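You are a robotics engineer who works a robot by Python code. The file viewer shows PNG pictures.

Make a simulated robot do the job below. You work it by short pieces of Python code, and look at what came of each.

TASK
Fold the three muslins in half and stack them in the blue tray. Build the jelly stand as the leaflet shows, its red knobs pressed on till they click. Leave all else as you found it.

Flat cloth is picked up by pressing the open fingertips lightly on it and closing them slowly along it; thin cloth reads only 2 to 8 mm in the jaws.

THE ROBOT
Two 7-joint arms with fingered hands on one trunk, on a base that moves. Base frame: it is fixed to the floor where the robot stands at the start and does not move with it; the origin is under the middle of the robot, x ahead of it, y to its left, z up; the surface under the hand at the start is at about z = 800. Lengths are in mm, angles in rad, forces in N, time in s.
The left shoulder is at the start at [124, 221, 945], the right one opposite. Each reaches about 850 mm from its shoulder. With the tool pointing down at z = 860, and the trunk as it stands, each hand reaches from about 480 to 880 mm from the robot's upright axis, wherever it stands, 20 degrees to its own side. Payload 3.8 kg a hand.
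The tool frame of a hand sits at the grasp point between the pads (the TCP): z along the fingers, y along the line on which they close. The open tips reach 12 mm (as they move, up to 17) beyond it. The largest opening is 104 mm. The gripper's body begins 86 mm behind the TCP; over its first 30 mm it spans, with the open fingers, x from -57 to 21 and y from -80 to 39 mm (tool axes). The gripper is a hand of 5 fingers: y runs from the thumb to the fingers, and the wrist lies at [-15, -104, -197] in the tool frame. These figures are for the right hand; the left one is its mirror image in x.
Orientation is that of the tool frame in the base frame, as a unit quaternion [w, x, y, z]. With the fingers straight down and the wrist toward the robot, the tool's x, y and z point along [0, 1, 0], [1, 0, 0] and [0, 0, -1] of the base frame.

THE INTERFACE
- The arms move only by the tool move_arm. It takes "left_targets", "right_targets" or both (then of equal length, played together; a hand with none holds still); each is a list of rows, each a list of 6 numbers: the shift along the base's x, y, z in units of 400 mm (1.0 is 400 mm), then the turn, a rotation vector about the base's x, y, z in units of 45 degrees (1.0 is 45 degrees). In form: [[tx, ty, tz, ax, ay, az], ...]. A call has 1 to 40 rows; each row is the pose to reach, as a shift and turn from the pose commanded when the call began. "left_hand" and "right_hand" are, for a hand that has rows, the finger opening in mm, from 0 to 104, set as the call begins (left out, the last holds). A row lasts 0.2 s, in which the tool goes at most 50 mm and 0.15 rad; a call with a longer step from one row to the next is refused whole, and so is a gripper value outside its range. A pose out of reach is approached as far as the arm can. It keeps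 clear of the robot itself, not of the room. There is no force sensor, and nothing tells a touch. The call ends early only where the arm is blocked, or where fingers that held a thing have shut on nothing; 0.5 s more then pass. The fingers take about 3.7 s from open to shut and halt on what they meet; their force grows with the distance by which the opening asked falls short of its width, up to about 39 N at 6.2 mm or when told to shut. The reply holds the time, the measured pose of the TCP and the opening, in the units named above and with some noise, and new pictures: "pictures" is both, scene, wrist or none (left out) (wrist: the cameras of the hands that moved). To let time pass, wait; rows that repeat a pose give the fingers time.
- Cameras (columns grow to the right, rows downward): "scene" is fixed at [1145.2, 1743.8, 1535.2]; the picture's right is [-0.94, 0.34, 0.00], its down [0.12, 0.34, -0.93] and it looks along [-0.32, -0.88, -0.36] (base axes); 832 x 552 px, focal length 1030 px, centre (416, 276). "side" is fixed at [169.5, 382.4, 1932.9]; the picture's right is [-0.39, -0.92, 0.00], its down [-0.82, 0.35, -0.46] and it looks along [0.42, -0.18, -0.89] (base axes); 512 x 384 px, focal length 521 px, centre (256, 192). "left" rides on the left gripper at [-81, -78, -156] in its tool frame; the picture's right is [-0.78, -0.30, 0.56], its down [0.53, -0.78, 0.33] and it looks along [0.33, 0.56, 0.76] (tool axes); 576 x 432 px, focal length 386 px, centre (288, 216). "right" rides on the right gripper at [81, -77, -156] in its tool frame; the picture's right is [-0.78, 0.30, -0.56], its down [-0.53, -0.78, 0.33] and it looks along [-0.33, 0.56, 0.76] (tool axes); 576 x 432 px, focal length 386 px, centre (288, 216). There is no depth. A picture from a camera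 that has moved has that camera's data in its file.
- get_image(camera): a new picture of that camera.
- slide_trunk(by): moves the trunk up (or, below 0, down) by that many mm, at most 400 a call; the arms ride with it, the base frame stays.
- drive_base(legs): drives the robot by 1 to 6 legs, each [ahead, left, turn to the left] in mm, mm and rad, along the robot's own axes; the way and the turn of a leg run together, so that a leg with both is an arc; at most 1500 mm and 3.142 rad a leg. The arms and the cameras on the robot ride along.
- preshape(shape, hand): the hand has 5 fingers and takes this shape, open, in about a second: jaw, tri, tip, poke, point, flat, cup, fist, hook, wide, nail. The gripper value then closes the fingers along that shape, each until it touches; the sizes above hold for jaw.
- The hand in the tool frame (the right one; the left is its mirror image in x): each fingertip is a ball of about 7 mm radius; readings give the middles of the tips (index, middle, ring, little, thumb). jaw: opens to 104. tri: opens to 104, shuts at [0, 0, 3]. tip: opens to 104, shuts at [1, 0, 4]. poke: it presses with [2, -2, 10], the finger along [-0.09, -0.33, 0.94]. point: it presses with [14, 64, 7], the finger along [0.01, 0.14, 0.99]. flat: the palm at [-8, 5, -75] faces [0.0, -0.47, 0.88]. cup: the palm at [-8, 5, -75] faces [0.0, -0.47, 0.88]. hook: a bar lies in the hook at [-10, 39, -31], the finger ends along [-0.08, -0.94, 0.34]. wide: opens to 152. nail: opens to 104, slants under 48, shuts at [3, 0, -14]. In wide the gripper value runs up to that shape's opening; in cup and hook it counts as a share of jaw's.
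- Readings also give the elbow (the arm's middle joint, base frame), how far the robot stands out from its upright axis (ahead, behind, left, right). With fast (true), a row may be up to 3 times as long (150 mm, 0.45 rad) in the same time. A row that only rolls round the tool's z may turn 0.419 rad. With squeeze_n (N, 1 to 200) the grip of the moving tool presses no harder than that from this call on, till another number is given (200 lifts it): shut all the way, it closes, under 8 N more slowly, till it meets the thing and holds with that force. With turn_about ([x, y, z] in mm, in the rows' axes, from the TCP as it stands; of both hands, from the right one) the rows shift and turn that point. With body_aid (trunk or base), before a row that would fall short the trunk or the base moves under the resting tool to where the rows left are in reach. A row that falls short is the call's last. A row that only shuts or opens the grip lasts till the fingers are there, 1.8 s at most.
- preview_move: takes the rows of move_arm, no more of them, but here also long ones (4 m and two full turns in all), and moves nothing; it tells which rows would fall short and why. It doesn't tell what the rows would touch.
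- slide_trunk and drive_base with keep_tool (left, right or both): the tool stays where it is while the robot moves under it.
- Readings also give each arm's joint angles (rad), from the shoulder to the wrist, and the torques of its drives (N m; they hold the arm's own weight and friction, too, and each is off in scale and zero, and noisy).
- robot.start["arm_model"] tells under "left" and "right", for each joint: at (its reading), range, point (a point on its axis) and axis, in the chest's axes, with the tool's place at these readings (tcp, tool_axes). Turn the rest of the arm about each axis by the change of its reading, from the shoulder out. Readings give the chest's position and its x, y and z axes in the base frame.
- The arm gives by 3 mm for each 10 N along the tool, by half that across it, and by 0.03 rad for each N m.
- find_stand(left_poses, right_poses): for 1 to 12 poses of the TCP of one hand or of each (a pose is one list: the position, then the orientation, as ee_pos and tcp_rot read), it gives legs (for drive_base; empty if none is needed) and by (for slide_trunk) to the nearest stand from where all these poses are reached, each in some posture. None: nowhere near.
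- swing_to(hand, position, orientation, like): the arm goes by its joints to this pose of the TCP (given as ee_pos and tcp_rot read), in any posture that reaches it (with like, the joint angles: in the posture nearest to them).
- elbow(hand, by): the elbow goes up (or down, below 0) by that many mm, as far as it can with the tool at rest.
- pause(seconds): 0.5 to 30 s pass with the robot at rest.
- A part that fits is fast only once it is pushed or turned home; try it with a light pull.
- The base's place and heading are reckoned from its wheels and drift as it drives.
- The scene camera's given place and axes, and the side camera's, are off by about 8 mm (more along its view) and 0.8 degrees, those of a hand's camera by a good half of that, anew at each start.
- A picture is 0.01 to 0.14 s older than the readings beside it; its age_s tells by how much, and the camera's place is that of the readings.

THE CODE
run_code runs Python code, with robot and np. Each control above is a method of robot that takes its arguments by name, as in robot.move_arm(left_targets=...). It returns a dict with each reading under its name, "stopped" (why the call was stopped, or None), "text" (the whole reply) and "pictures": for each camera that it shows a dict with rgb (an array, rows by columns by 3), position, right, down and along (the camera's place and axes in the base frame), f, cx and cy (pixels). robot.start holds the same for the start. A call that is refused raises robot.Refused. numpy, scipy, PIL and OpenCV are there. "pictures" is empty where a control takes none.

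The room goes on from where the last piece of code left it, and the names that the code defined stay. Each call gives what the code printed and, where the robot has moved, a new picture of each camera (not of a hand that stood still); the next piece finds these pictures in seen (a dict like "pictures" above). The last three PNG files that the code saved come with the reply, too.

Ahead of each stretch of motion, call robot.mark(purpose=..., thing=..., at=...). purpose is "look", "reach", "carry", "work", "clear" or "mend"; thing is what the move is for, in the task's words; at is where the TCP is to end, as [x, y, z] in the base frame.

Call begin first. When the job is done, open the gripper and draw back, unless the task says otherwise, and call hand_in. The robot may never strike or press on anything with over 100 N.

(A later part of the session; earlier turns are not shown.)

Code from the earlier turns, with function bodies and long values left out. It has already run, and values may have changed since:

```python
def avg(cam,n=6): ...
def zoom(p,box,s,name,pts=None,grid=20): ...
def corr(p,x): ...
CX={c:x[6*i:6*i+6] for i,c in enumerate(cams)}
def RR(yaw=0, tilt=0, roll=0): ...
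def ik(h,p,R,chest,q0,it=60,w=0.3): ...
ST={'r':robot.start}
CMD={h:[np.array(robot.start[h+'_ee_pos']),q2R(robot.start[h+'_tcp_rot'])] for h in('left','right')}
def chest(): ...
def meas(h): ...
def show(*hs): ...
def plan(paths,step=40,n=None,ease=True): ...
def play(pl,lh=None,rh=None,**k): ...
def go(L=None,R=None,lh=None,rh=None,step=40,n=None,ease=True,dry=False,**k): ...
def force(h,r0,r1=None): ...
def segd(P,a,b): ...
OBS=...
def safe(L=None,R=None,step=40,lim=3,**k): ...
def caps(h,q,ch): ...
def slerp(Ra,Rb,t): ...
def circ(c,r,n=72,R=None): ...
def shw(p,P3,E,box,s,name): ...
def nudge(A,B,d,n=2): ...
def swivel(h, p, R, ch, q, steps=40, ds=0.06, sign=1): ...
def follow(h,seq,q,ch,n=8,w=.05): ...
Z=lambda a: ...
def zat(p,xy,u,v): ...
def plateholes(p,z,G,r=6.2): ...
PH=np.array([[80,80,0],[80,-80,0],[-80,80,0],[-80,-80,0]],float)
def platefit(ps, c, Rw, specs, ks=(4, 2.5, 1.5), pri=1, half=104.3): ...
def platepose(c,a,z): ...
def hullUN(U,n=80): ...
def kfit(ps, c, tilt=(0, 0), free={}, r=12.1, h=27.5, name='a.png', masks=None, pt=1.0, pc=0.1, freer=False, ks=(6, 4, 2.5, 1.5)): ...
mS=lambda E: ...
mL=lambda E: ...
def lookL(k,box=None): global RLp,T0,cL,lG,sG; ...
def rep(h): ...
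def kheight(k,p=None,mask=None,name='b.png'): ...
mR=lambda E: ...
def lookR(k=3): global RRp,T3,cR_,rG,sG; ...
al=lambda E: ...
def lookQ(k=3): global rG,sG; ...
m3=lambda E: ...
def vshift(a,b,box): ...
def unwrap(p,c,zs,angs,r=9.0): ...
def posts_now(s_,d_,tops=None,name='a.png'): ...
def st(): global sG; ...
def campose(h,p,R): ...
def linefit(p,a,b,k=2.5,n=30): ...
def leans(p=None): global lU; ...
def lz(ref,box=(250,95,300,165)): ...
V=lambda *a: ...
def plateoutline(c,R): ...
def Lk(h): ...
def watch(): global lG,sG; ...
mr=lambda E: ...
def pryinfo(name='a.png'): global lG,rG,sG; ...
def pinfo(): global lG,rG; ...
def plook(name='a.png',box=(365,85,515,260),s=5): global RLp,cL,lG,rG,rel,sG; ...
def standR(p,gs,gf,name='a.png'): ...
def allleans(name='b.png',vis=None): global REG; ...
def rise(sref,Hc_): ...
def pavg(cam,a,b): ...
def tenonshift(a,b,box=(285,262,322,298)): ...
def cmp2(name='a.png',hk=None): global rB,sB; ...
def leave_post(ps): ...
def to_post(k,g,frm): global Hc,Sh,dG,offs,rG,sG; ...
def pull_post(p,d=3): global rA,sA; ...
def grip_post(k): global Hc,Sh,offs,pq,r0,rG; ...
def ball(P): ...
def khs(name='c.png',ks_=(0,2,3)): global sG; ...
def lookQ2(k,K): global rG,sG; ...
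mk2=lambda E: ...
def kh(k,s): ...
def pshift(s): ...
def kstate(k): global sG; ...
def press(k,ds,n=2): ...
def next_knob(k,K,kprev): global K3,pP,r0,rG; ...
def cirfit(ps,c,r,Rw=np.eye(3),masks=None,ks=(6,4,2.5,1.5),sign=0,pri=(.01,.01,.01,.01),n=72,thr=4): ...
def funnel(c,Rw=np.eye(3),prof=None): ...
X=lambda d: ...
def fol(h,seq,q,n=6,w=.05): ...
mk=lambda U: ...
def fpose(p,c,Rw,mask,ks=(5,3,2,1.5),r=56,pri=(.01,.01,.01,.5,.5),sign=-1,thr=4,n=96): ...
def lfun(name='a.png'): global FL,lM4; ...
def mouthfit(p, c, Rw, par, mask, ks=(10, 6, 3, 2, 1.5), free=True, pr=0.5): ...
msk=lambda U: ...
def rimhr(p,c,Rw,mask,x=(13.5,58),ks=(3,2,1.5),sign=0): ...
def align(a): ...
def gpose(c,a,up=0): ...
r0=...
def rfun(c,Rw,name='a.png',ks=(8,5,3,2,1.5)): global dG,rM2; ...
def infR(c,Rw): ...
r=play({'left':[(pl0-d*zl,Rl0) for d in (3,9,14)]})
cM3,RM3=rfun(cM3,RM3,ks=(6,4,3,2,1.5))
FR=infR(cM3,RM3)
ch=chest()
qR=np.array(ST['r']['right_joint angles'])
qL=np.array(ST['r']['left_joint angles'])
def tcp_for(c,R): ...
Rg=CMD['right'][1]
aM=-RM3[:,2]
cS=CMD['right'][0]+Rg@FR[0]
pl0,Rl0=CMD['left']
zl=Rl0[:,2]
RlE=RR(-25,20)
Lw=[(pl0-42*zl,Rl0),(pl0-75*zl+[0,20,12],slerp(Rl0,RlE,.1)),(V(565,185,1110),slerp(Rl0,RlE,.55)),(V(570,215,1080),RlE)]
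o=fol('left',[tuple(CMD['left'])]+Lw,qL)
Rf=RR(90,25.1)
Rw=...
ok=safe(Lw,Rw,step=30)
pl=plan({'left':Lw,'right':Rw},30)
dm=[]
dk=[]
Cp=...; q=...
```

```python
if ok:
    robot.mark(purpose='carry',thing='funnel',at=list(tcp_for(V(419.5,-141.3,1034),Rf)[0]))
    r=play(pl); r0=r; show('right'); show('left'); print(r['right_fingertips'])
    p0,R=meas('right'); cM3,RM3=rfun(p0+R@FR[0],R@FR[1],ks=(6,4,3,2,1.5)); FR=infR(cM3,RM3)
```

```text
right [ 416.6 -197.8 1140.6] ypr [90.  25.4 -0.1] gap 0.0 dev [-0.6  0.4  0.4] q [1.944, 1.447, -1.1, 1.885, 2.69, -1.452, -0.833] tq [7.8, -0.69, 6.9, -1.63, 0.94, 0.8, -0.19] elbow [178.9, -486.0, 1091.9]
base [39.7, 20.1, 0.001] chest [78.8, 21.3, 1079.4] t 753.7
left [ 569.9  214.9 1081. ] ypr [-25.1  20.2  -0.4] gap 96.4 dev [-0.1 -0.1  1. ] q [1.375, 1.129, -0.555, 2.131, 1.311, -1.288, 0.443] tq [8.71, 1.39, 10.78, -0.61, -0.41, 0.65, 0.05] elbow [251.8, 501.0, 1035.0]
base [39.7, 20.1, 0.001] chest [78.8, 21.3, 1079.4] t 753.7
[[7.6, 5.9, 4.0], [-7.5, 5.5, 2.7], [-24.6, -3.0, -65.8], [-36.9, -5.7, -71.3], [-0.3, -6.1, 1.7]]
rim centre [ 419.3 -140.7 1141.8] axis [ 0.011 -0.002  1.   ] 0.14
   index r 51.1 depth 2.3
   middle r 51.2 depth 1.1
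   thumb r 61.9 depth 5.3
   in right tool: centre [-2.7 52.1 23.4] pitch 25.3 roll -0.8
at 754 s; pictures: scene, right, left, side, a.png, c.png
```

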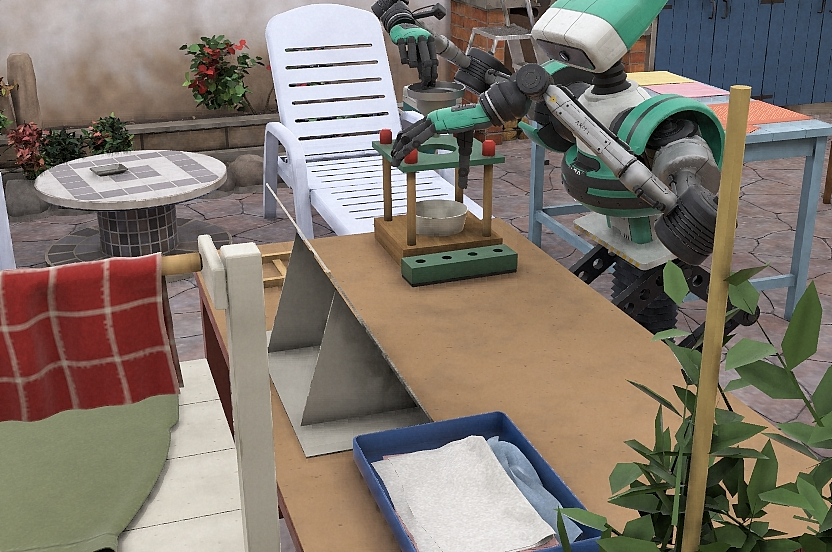

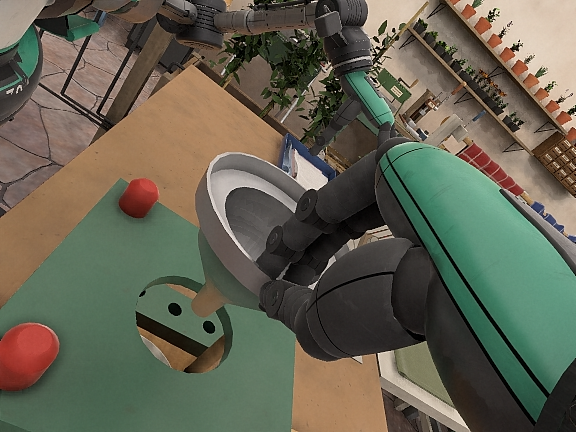

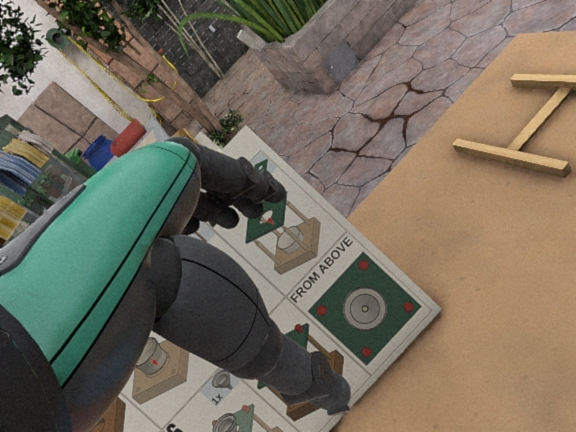

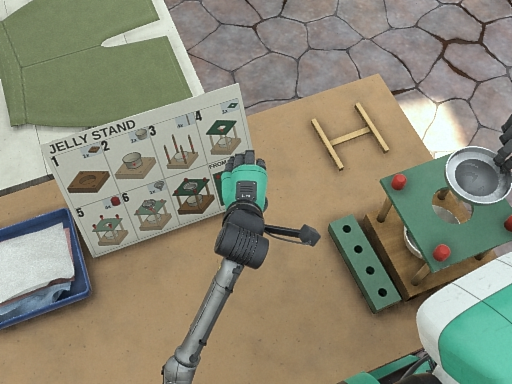

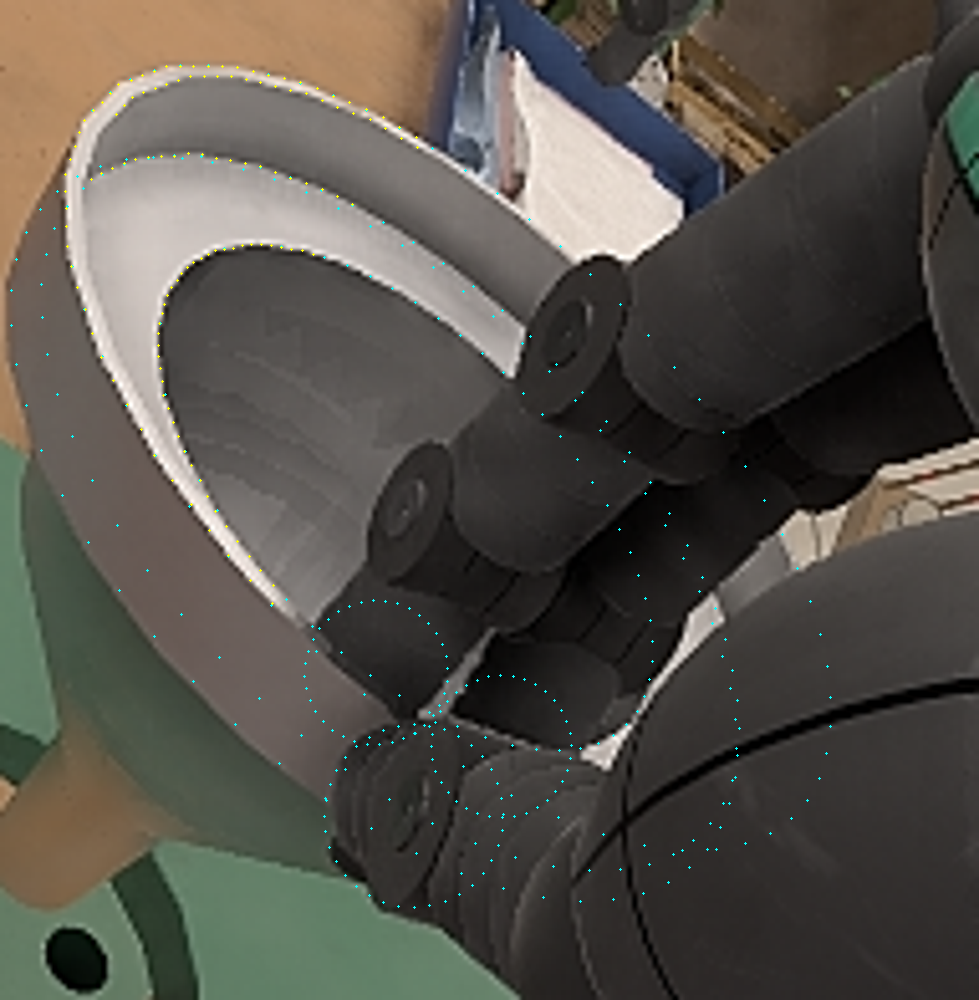

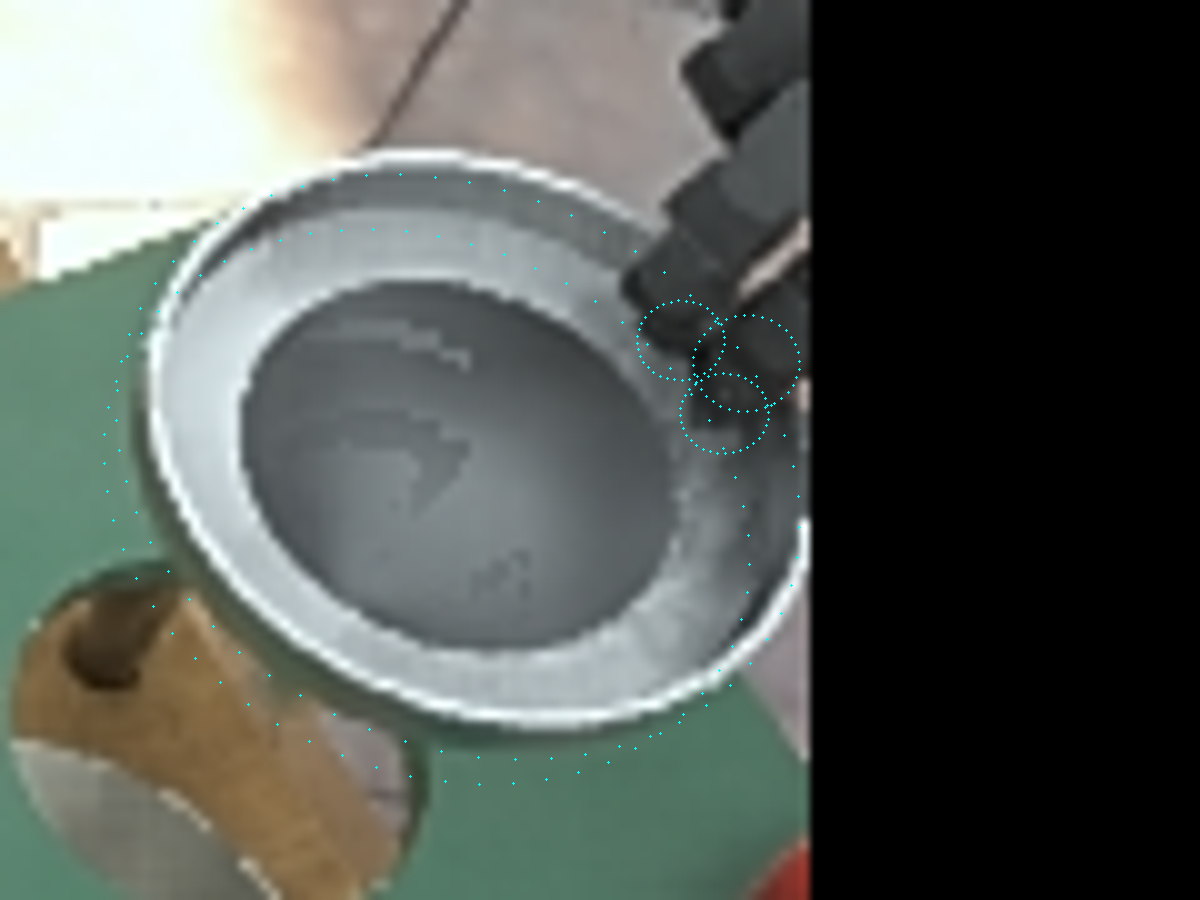

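```python
def holefit(p,name='b.png',c=V(419.5,-141.3,1019)):
    hm=lambda U:~((U[:,0]>188)&(U[:,1]<314))
    out=[]
    for z in (1016,1019,1022):
        x,e,E=cirfit([p],V(c[0],c[1],z),40.5,masks=[hm],sign=0,pri=(.01,.01,5,.01),ks=(5,3,2,1.5),thr=2); print(z,x.round(1),e)
    x,e,E=cirfit([p],c,40.5,masks=[hm],sign=0,pri=(.01,.01,.01,5),ks=(5,3,2,1.5),thr=2); print('r fixed',x.round(1),e)
    shw(p,[circ(x[:3],40.5,72),circ(x[:3]-[0,0,12],40.5,36)]+funnel(cM3,RM3,[(14.6,56),(41,39),(69,11),(98.5,8.5)]),E[0],(115,220,275,390),6,name); return x
xh=holefit(rM2)
print(PH)
```

```text
1016 [ 417.7 -144.4 1016.    39.3] 0.09
1019 [ 420.4 -137.6 1019.    40.9] 0.2
1022 [ 419.3 -140.2 1022.    40.4] 0.2
r fixed [ 419.6 -139.6 1021.3   40.5] 0.2
[[ 80.  80.   0.]
 [ 80. -80.   0.]
 [-80.  80.   0.]
 [-80. -80.   0.]]
at 754 s; pictures: b.png
```

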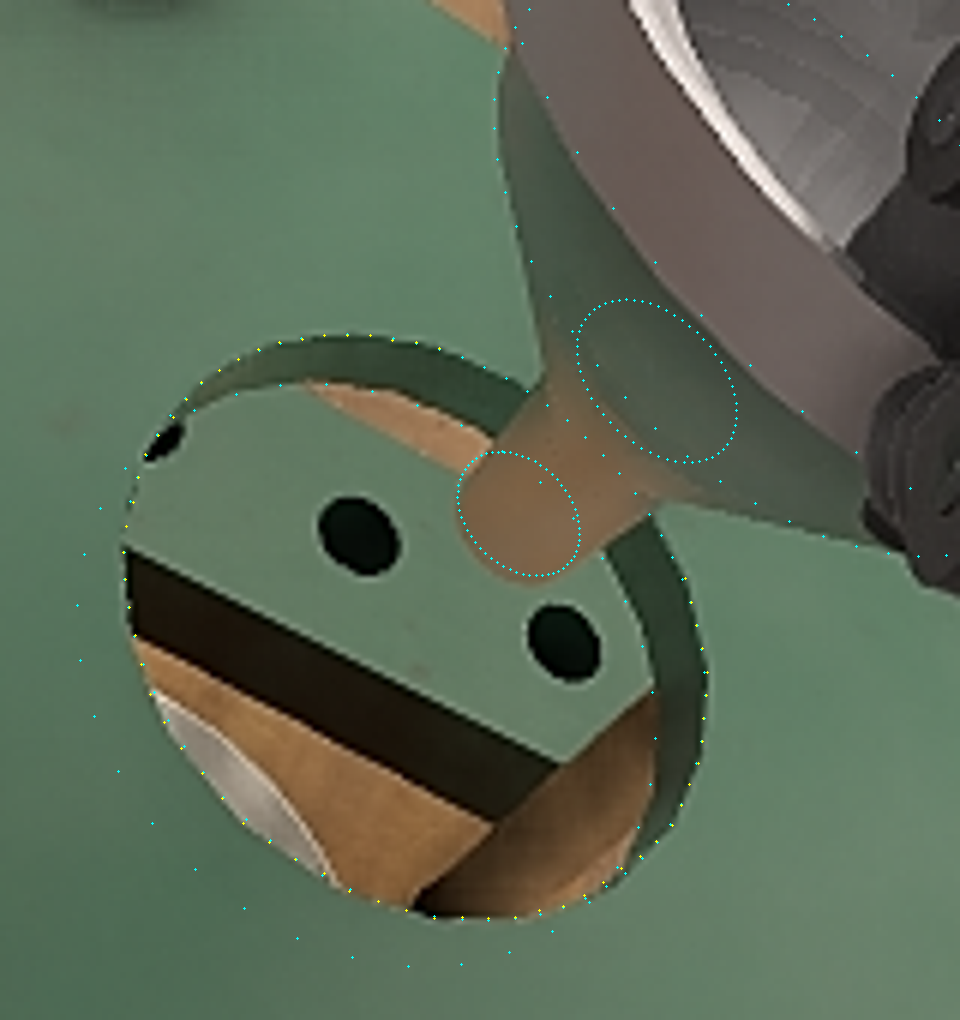

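```python
rHi=rM2
def levelR(R):
    a=R@(-FR[1][:,2]); return align(a).T@R
Rf2=levelR(CMD['right'][1]); off=meas('right')[0]-CMD['right'][0]
tg=tcp_for(V(419.9,-139.2,1075)-off,Rf2)
r=go(None,[tg],step=14); rep('right')
p0,R=meas('right'); cM3,RM3=rfun(p0+R@FR[0],R@FR[1],ks=(4,3,2,1.5)); FR=infR(cM3,RM3)
shw(rM2,[circ(V(419.8,-139,1020.5),40.5,72)]+funnel(cM3,RM3,[(14.6,56),(41,39),(55,25)]),None,(120,170,330,370),5,'b.png')
```

```text
None right [ 417.5 -197.2 1073. ] dev [-0.4 -0.5 -0.5] gap 0.0 F [0.3 1.  1. ] [[7.6, 5.9, 4.0], [-9.7, 4.6, 3.3], [-0.3, -6.1, 1.7]]
rim centre [ 420.  -140.  1074.2] axis [0.005 0.003 1.   ] 0.13
   index r 51.1 depth 2.6
   middle r 52.1 depth 2.2
   thumb r 62.0 depth 5.5
   in right tool: centre [-2.4 52.3 23.2] pitch 25.2 roll -0.9
at 755 s; pictures: scene, right, side, a.png, c.png, b.png
```

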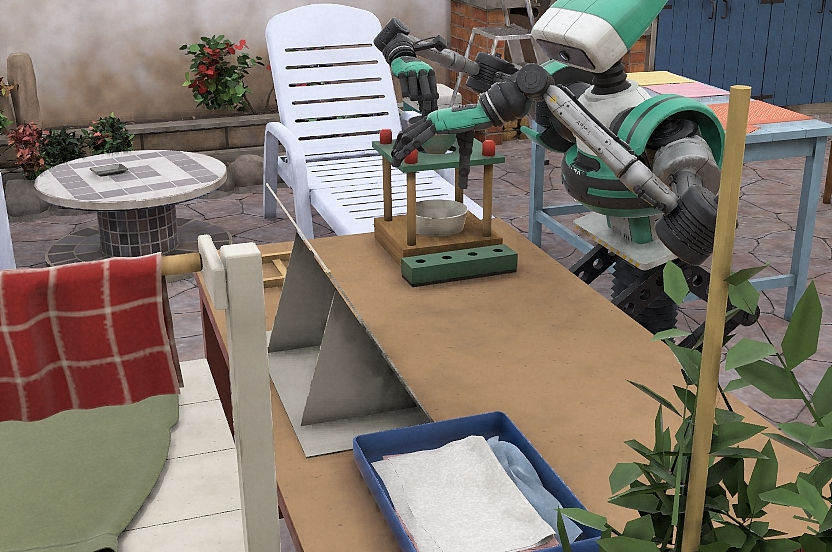

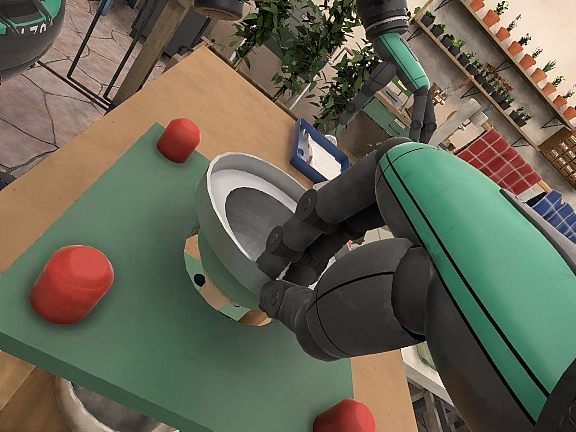

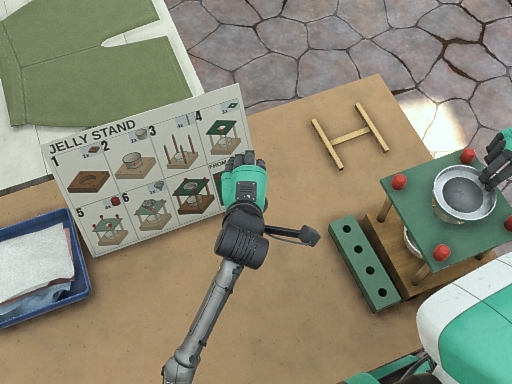

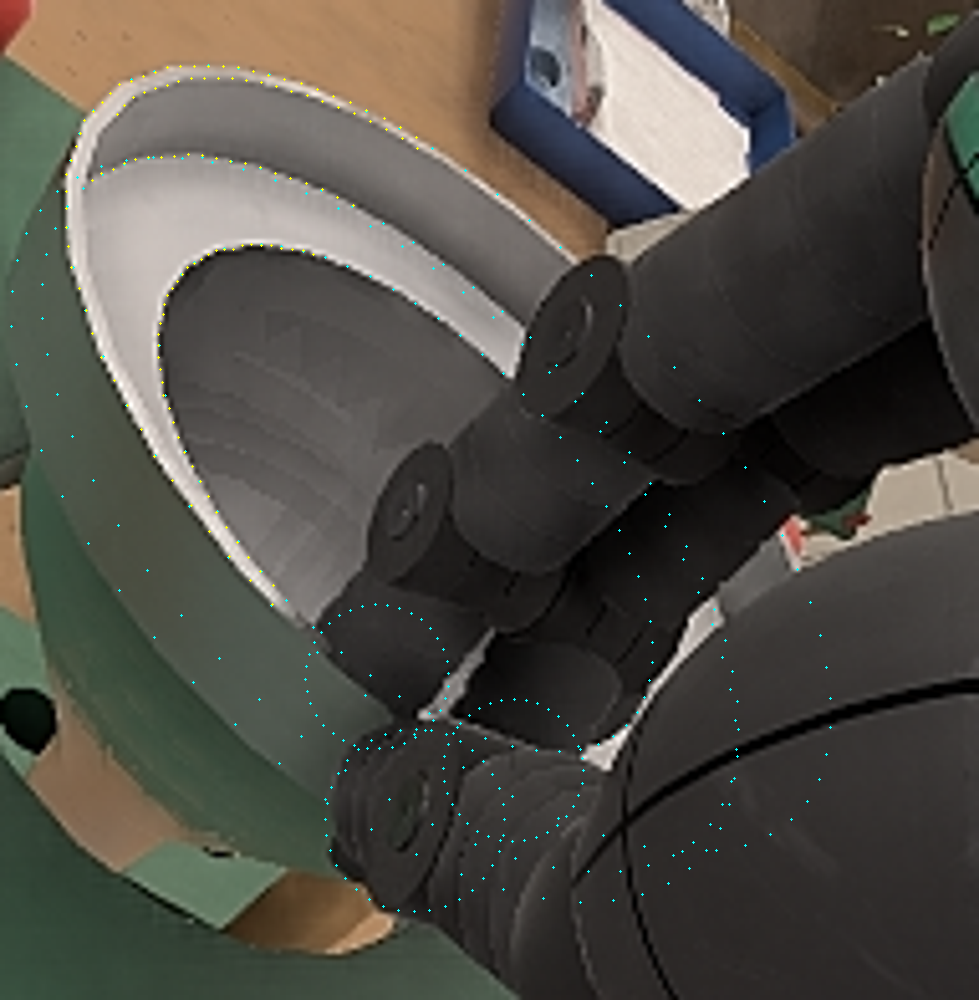

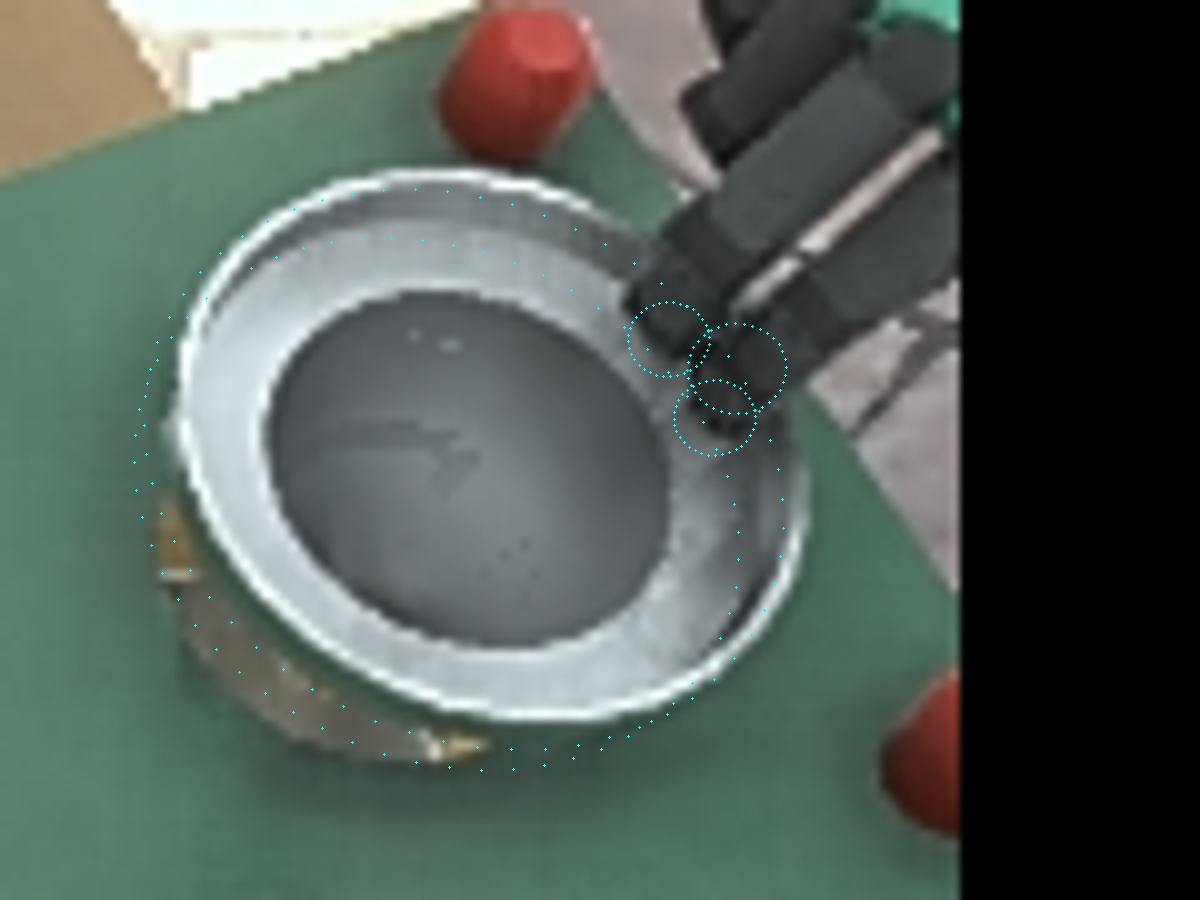

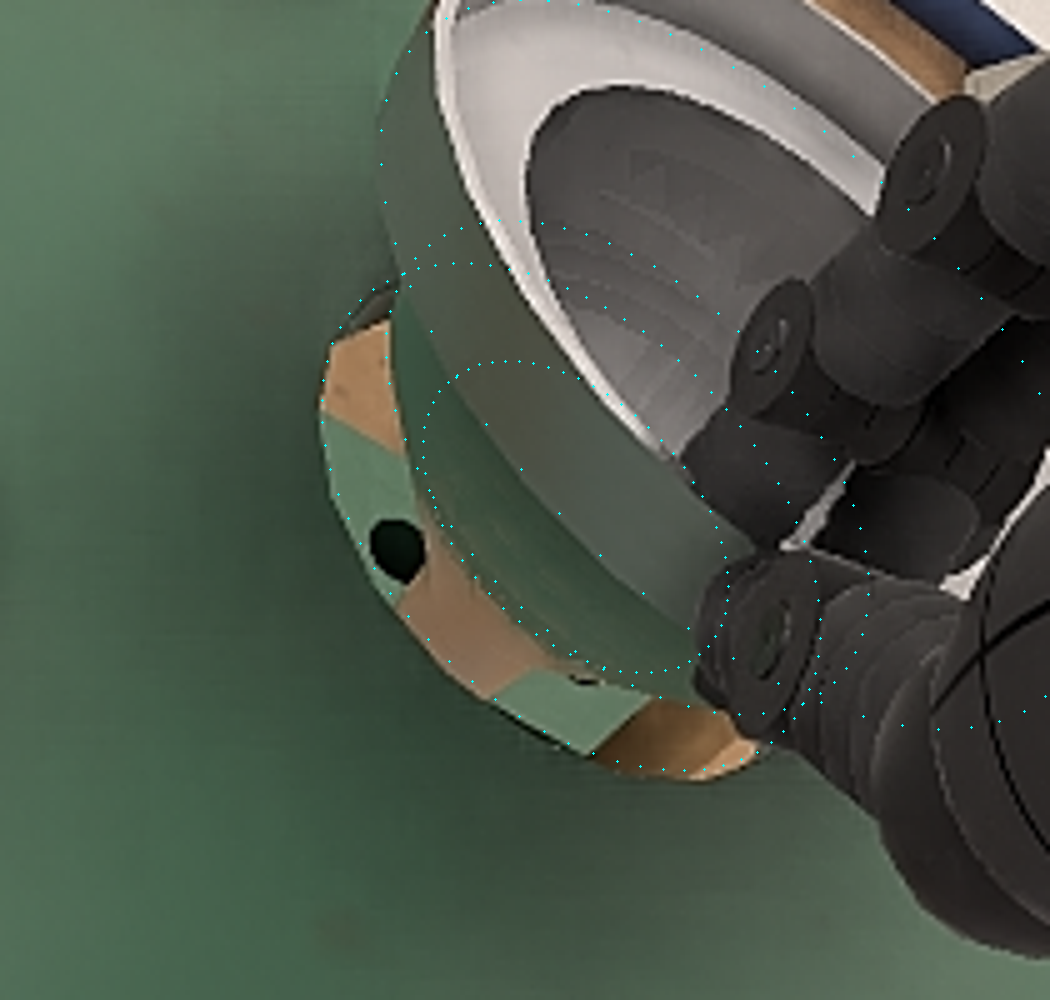

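```python
hm1=lambda U:~((U[:,0]>188)&(U[:,1]<314))
hm2=lambda U:((U[:,0]<196)&(U[:,1]>228))|((U[:,1]>300)&(U[:,0]<268)&(U[:,1]-U[:,0]>52))
for z in (1018,1020,1022):
    x,e,E=cirfit([rM2],V(419.8,-139.5,z),40.5,masks=[hm2],pri=(.01,.01,5,5),ks=(4,3,2,1.5),thr=2); x2,e2,_=cirfit([rHi],V(419.8,-139.5,z),40.5,masks=[hm1],pri=(.01,.01,5,5),ks=(3,2,1.5),thr=2); print(z,x.round(1),e,len(E[0]),x2.round(1),e2)
x,e,E=cirfit([rM2,rHi],V(419.8,-139.5,1021),40.5,masks=[hm2,hm1],ks=(3,2,1.5),thr=2); print('joint',x.round(1),e)
x,e,E=cirfit([rM2],V(419.8,-139.5,1021),40.5,masks=[hm2],pri=(.01,.01,.01,5),ks=(3,2,1.5),thr=2); print('this view, r fixed',x.round(1),e)
for K in (V(338,-219,1020),V(339,-60,1020)):
    xk,e=kfit([rM2],K,r=12.75,h=27.8,pc=.02,pt=3,ks=(12,8,6,4,2.5,1.5),name=None); print(xk.round(1),e)
shw(rM2,[circ(x[:3],40.5,72)],E[0],(160,200,300,345),7,'b.png')
```

```text
1018 [ 420.9 -138.1 1018.    40.5] 0.22 25 [ 420.8 -136.8 1018.    41.1] 0.22
1020 [ 420.  -139.8 1020.    40.5] 0.25 27 [ 420.  -138.5 1020.    40.7] 0.21
1022 [ 419.3 -141.5 1022.    40.5] 0.22 25 [ 419.3 -140.2 1022.    40.4] 0.19
joint [ 420.8 -137.  1018.2   41. ] 0.23
this view, r fixed [ 419.8 -140.4 1020.8   40.5] 0.27
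[ 338.  -215.8 1019.7    0.    -0.    12.8   27.8] 0.09
[ 343.1  -54.6 1018.3   -0.     0.    12.8   27.8] 0.09
at 755 s; pictures: b.png
```

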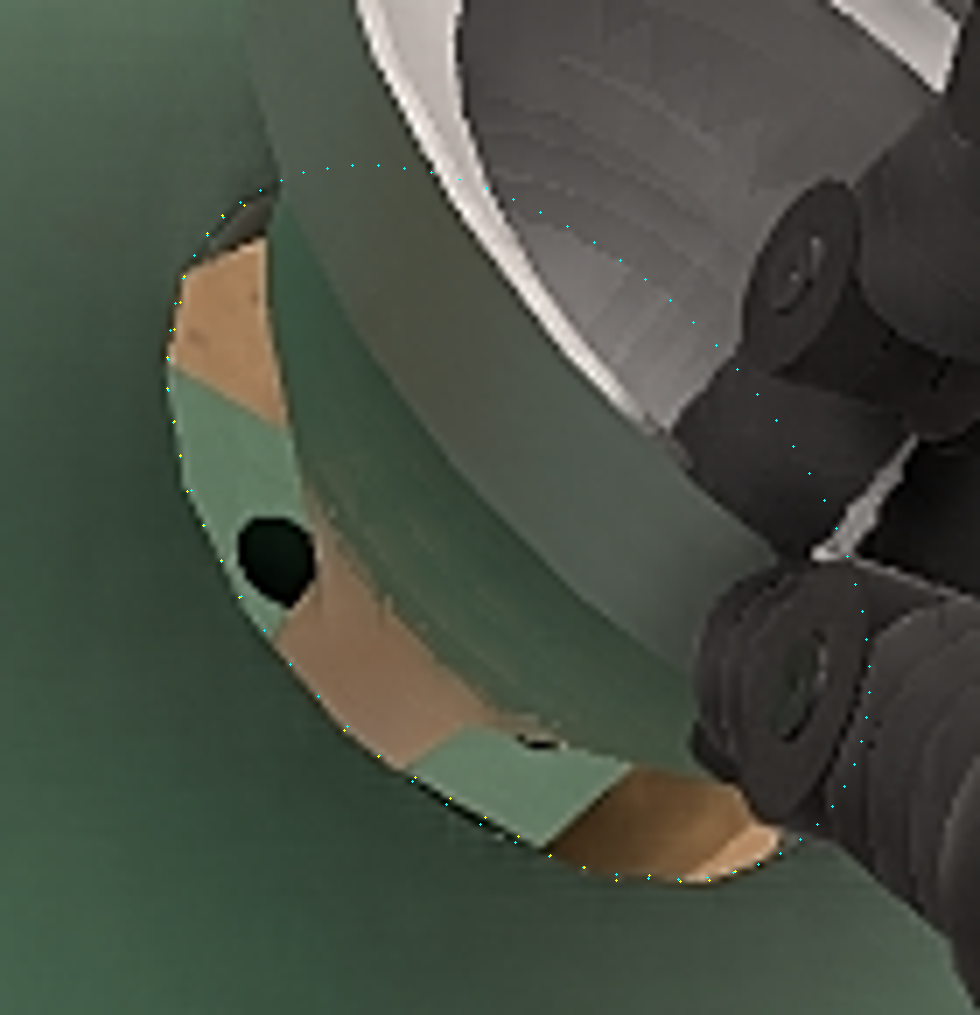

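```python
p1,R1=CMD['right']; rS=ST['r']; sPre2=corr(avg('scene',8),CX['scene'])
r=play({'right':[(p1+V(.4,1.6,-3),R1),(p1+V(.5,2,-9),R1),(p1+V(.5,2,-15),R1),(p1+V(.5,2,-21),R1),(p1+V(.5,2,-26),R1)]}); r0=rS; rep('right')
p0,R=meas('right'); cM3,RM3=rfun(p0+R@FR[0],R@FR[1],ks=(5,4,3,2,1.5)); FR=infR(cM3,RM3)
shw(rM2,[circ(V(420.3,-138.8,1019.3),40.5,72)]+funnel(cM3,RM3,[(14.6,56)]),None,(120,130,330,350),4.5,'b.png')
```

```text
None right [ 418.  -194.9 1047.7] dev [-0.4 -0.2  0.2] gap 0.0 F [ 0.2 -0.5  0.3] [[7.6, 5.9, 4.0], [-9.7, 4.6, 3.3], [-0.3, -6.1, 1.7]]
rim centre [ 421.1 -137.7 1049.1] axis [-0.001 -0.005  1.   ] 0.13
   index r 51.2 depth 2.3
   middle r 52.1 depth 2.0
   thumb r 62.0 depth 5.3
   in right tool: centre [-2.8 52.2 23.4] pitch 25.3 roll -0.8
at 757 s; pictures: scene, right, side, a.png, c.png, b.png
```

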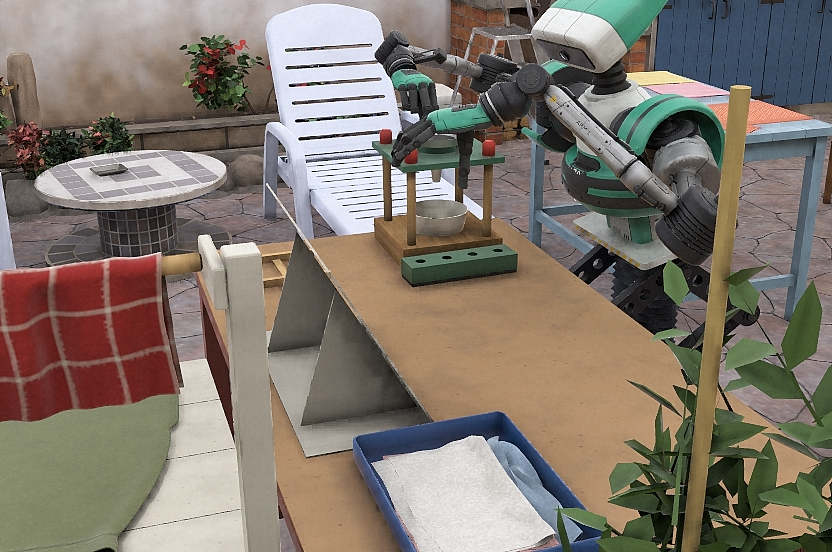

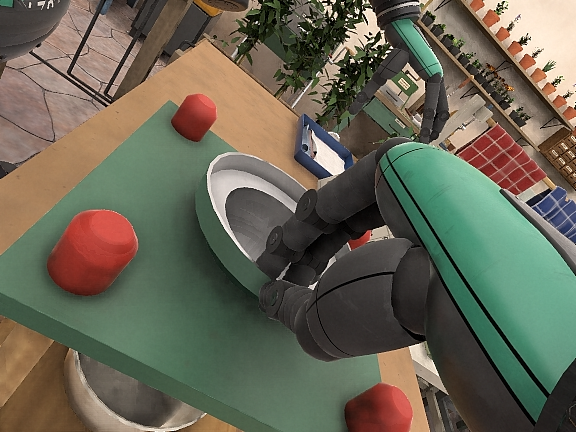

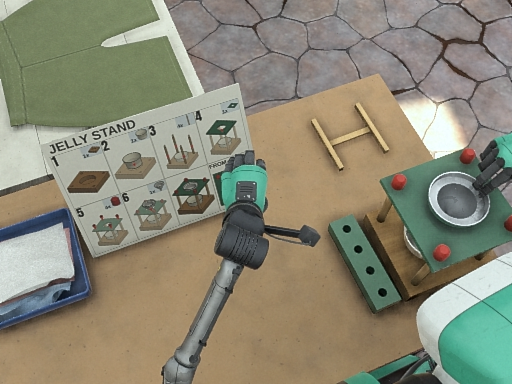

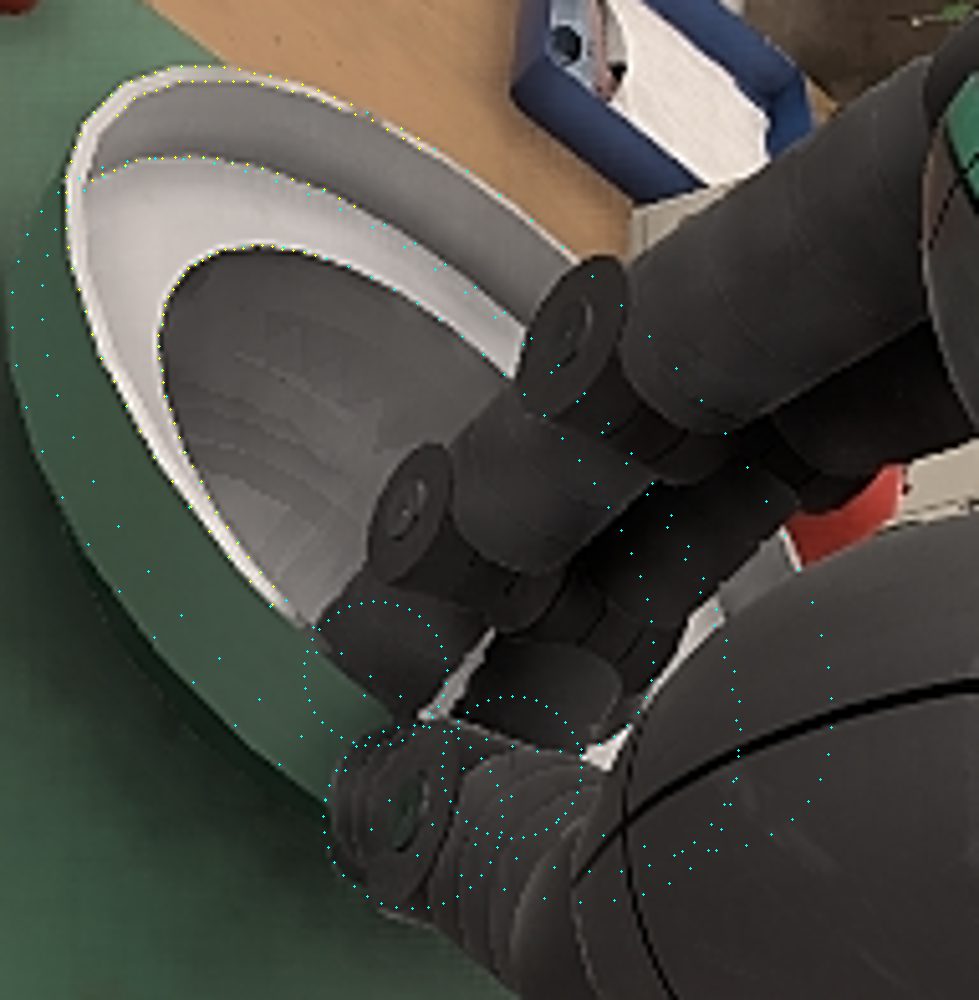

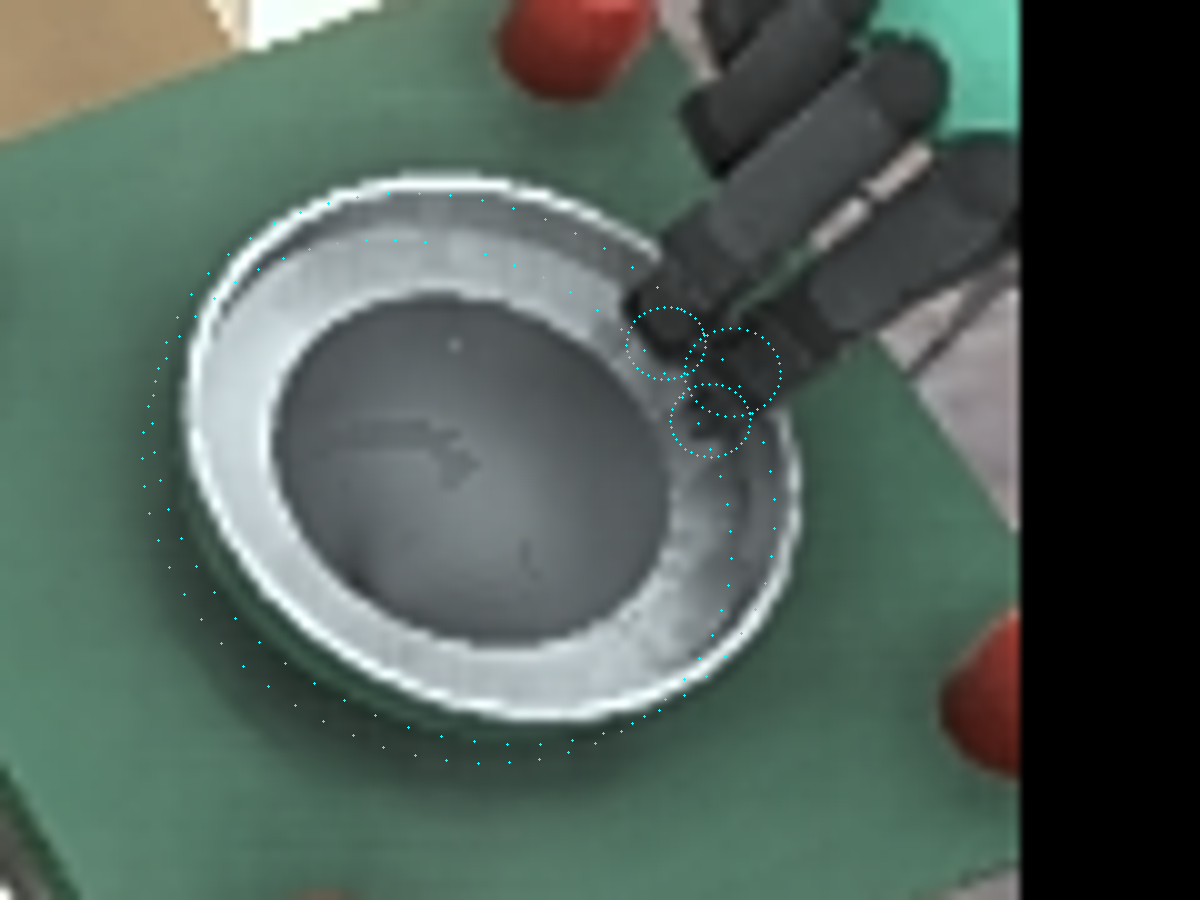

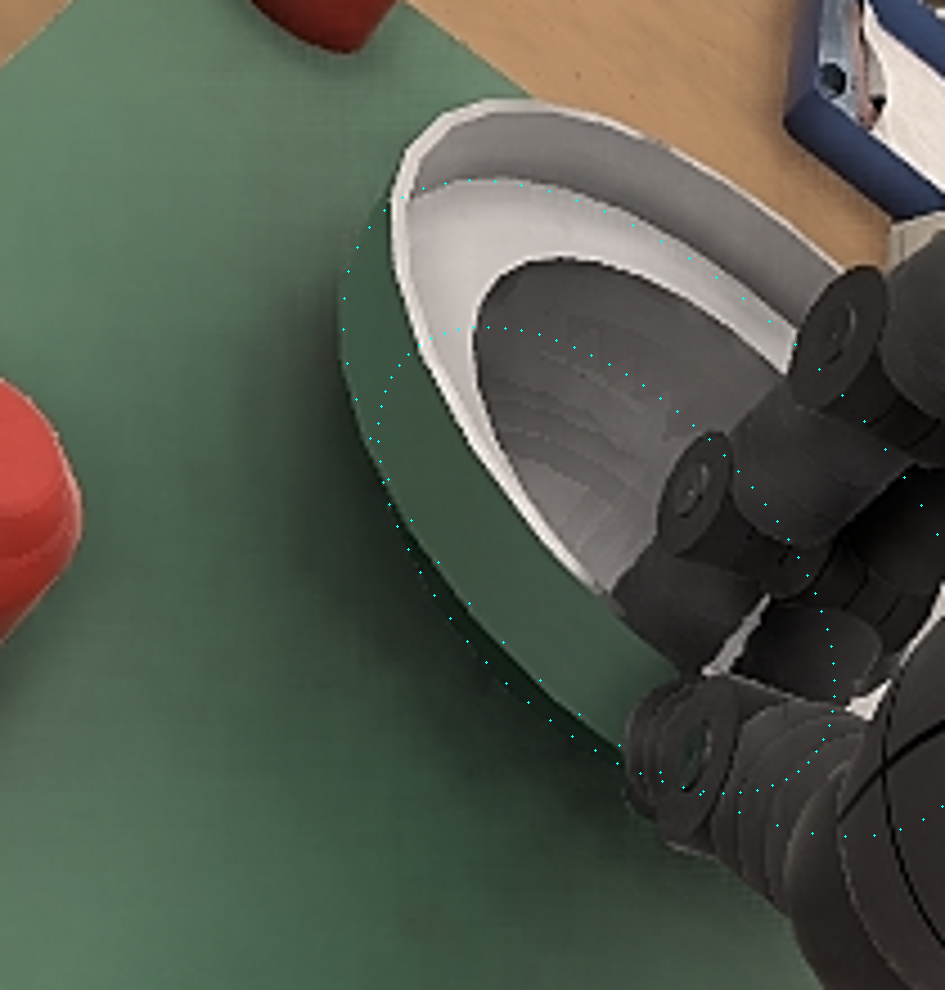

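```python
p1,R1=CMD['right']
r=play({'right':[(p1+V(-.2,-.4,-z),R1) for z in (3,8,12,14.5)]}); rep('right')
p0,R=meas('right'); cM3,RM3=rfun(p0+R@FR[0],R@FR[1],ks=(5,4,3,2,1.5)); FR=infR(cM3,RM3)
sG=corr(avg('scene',8),CX['scene']); zoom(sG,(390,100,490,200),9,'b.png',grid=0)
```

```text
None right [ 417.9 -195.3 1032.9] dev [-0.3 -0.2 -0.1] gap 0.0 F [ 0.7  1.  -0.4] [[7.6, 5.9, 4.0], [-9.7, 4.6, 3.3], [-0.3, -6.1, 1.7]]
rim centre [ 421.  -137.7 1034.1] axis [-0.002 -0.004  1.   ] 0.13
   index r 51.6 depth 2.2
   middle r 52.4 depth 1.9
   thumb r 62.4 depth 5.1
   in right tool: centre [-3.  52.5 23.6] pitch 25.2 roll -0.7
at 758 s; pictures: scene, right, side, a.png, c.png, b.png
```

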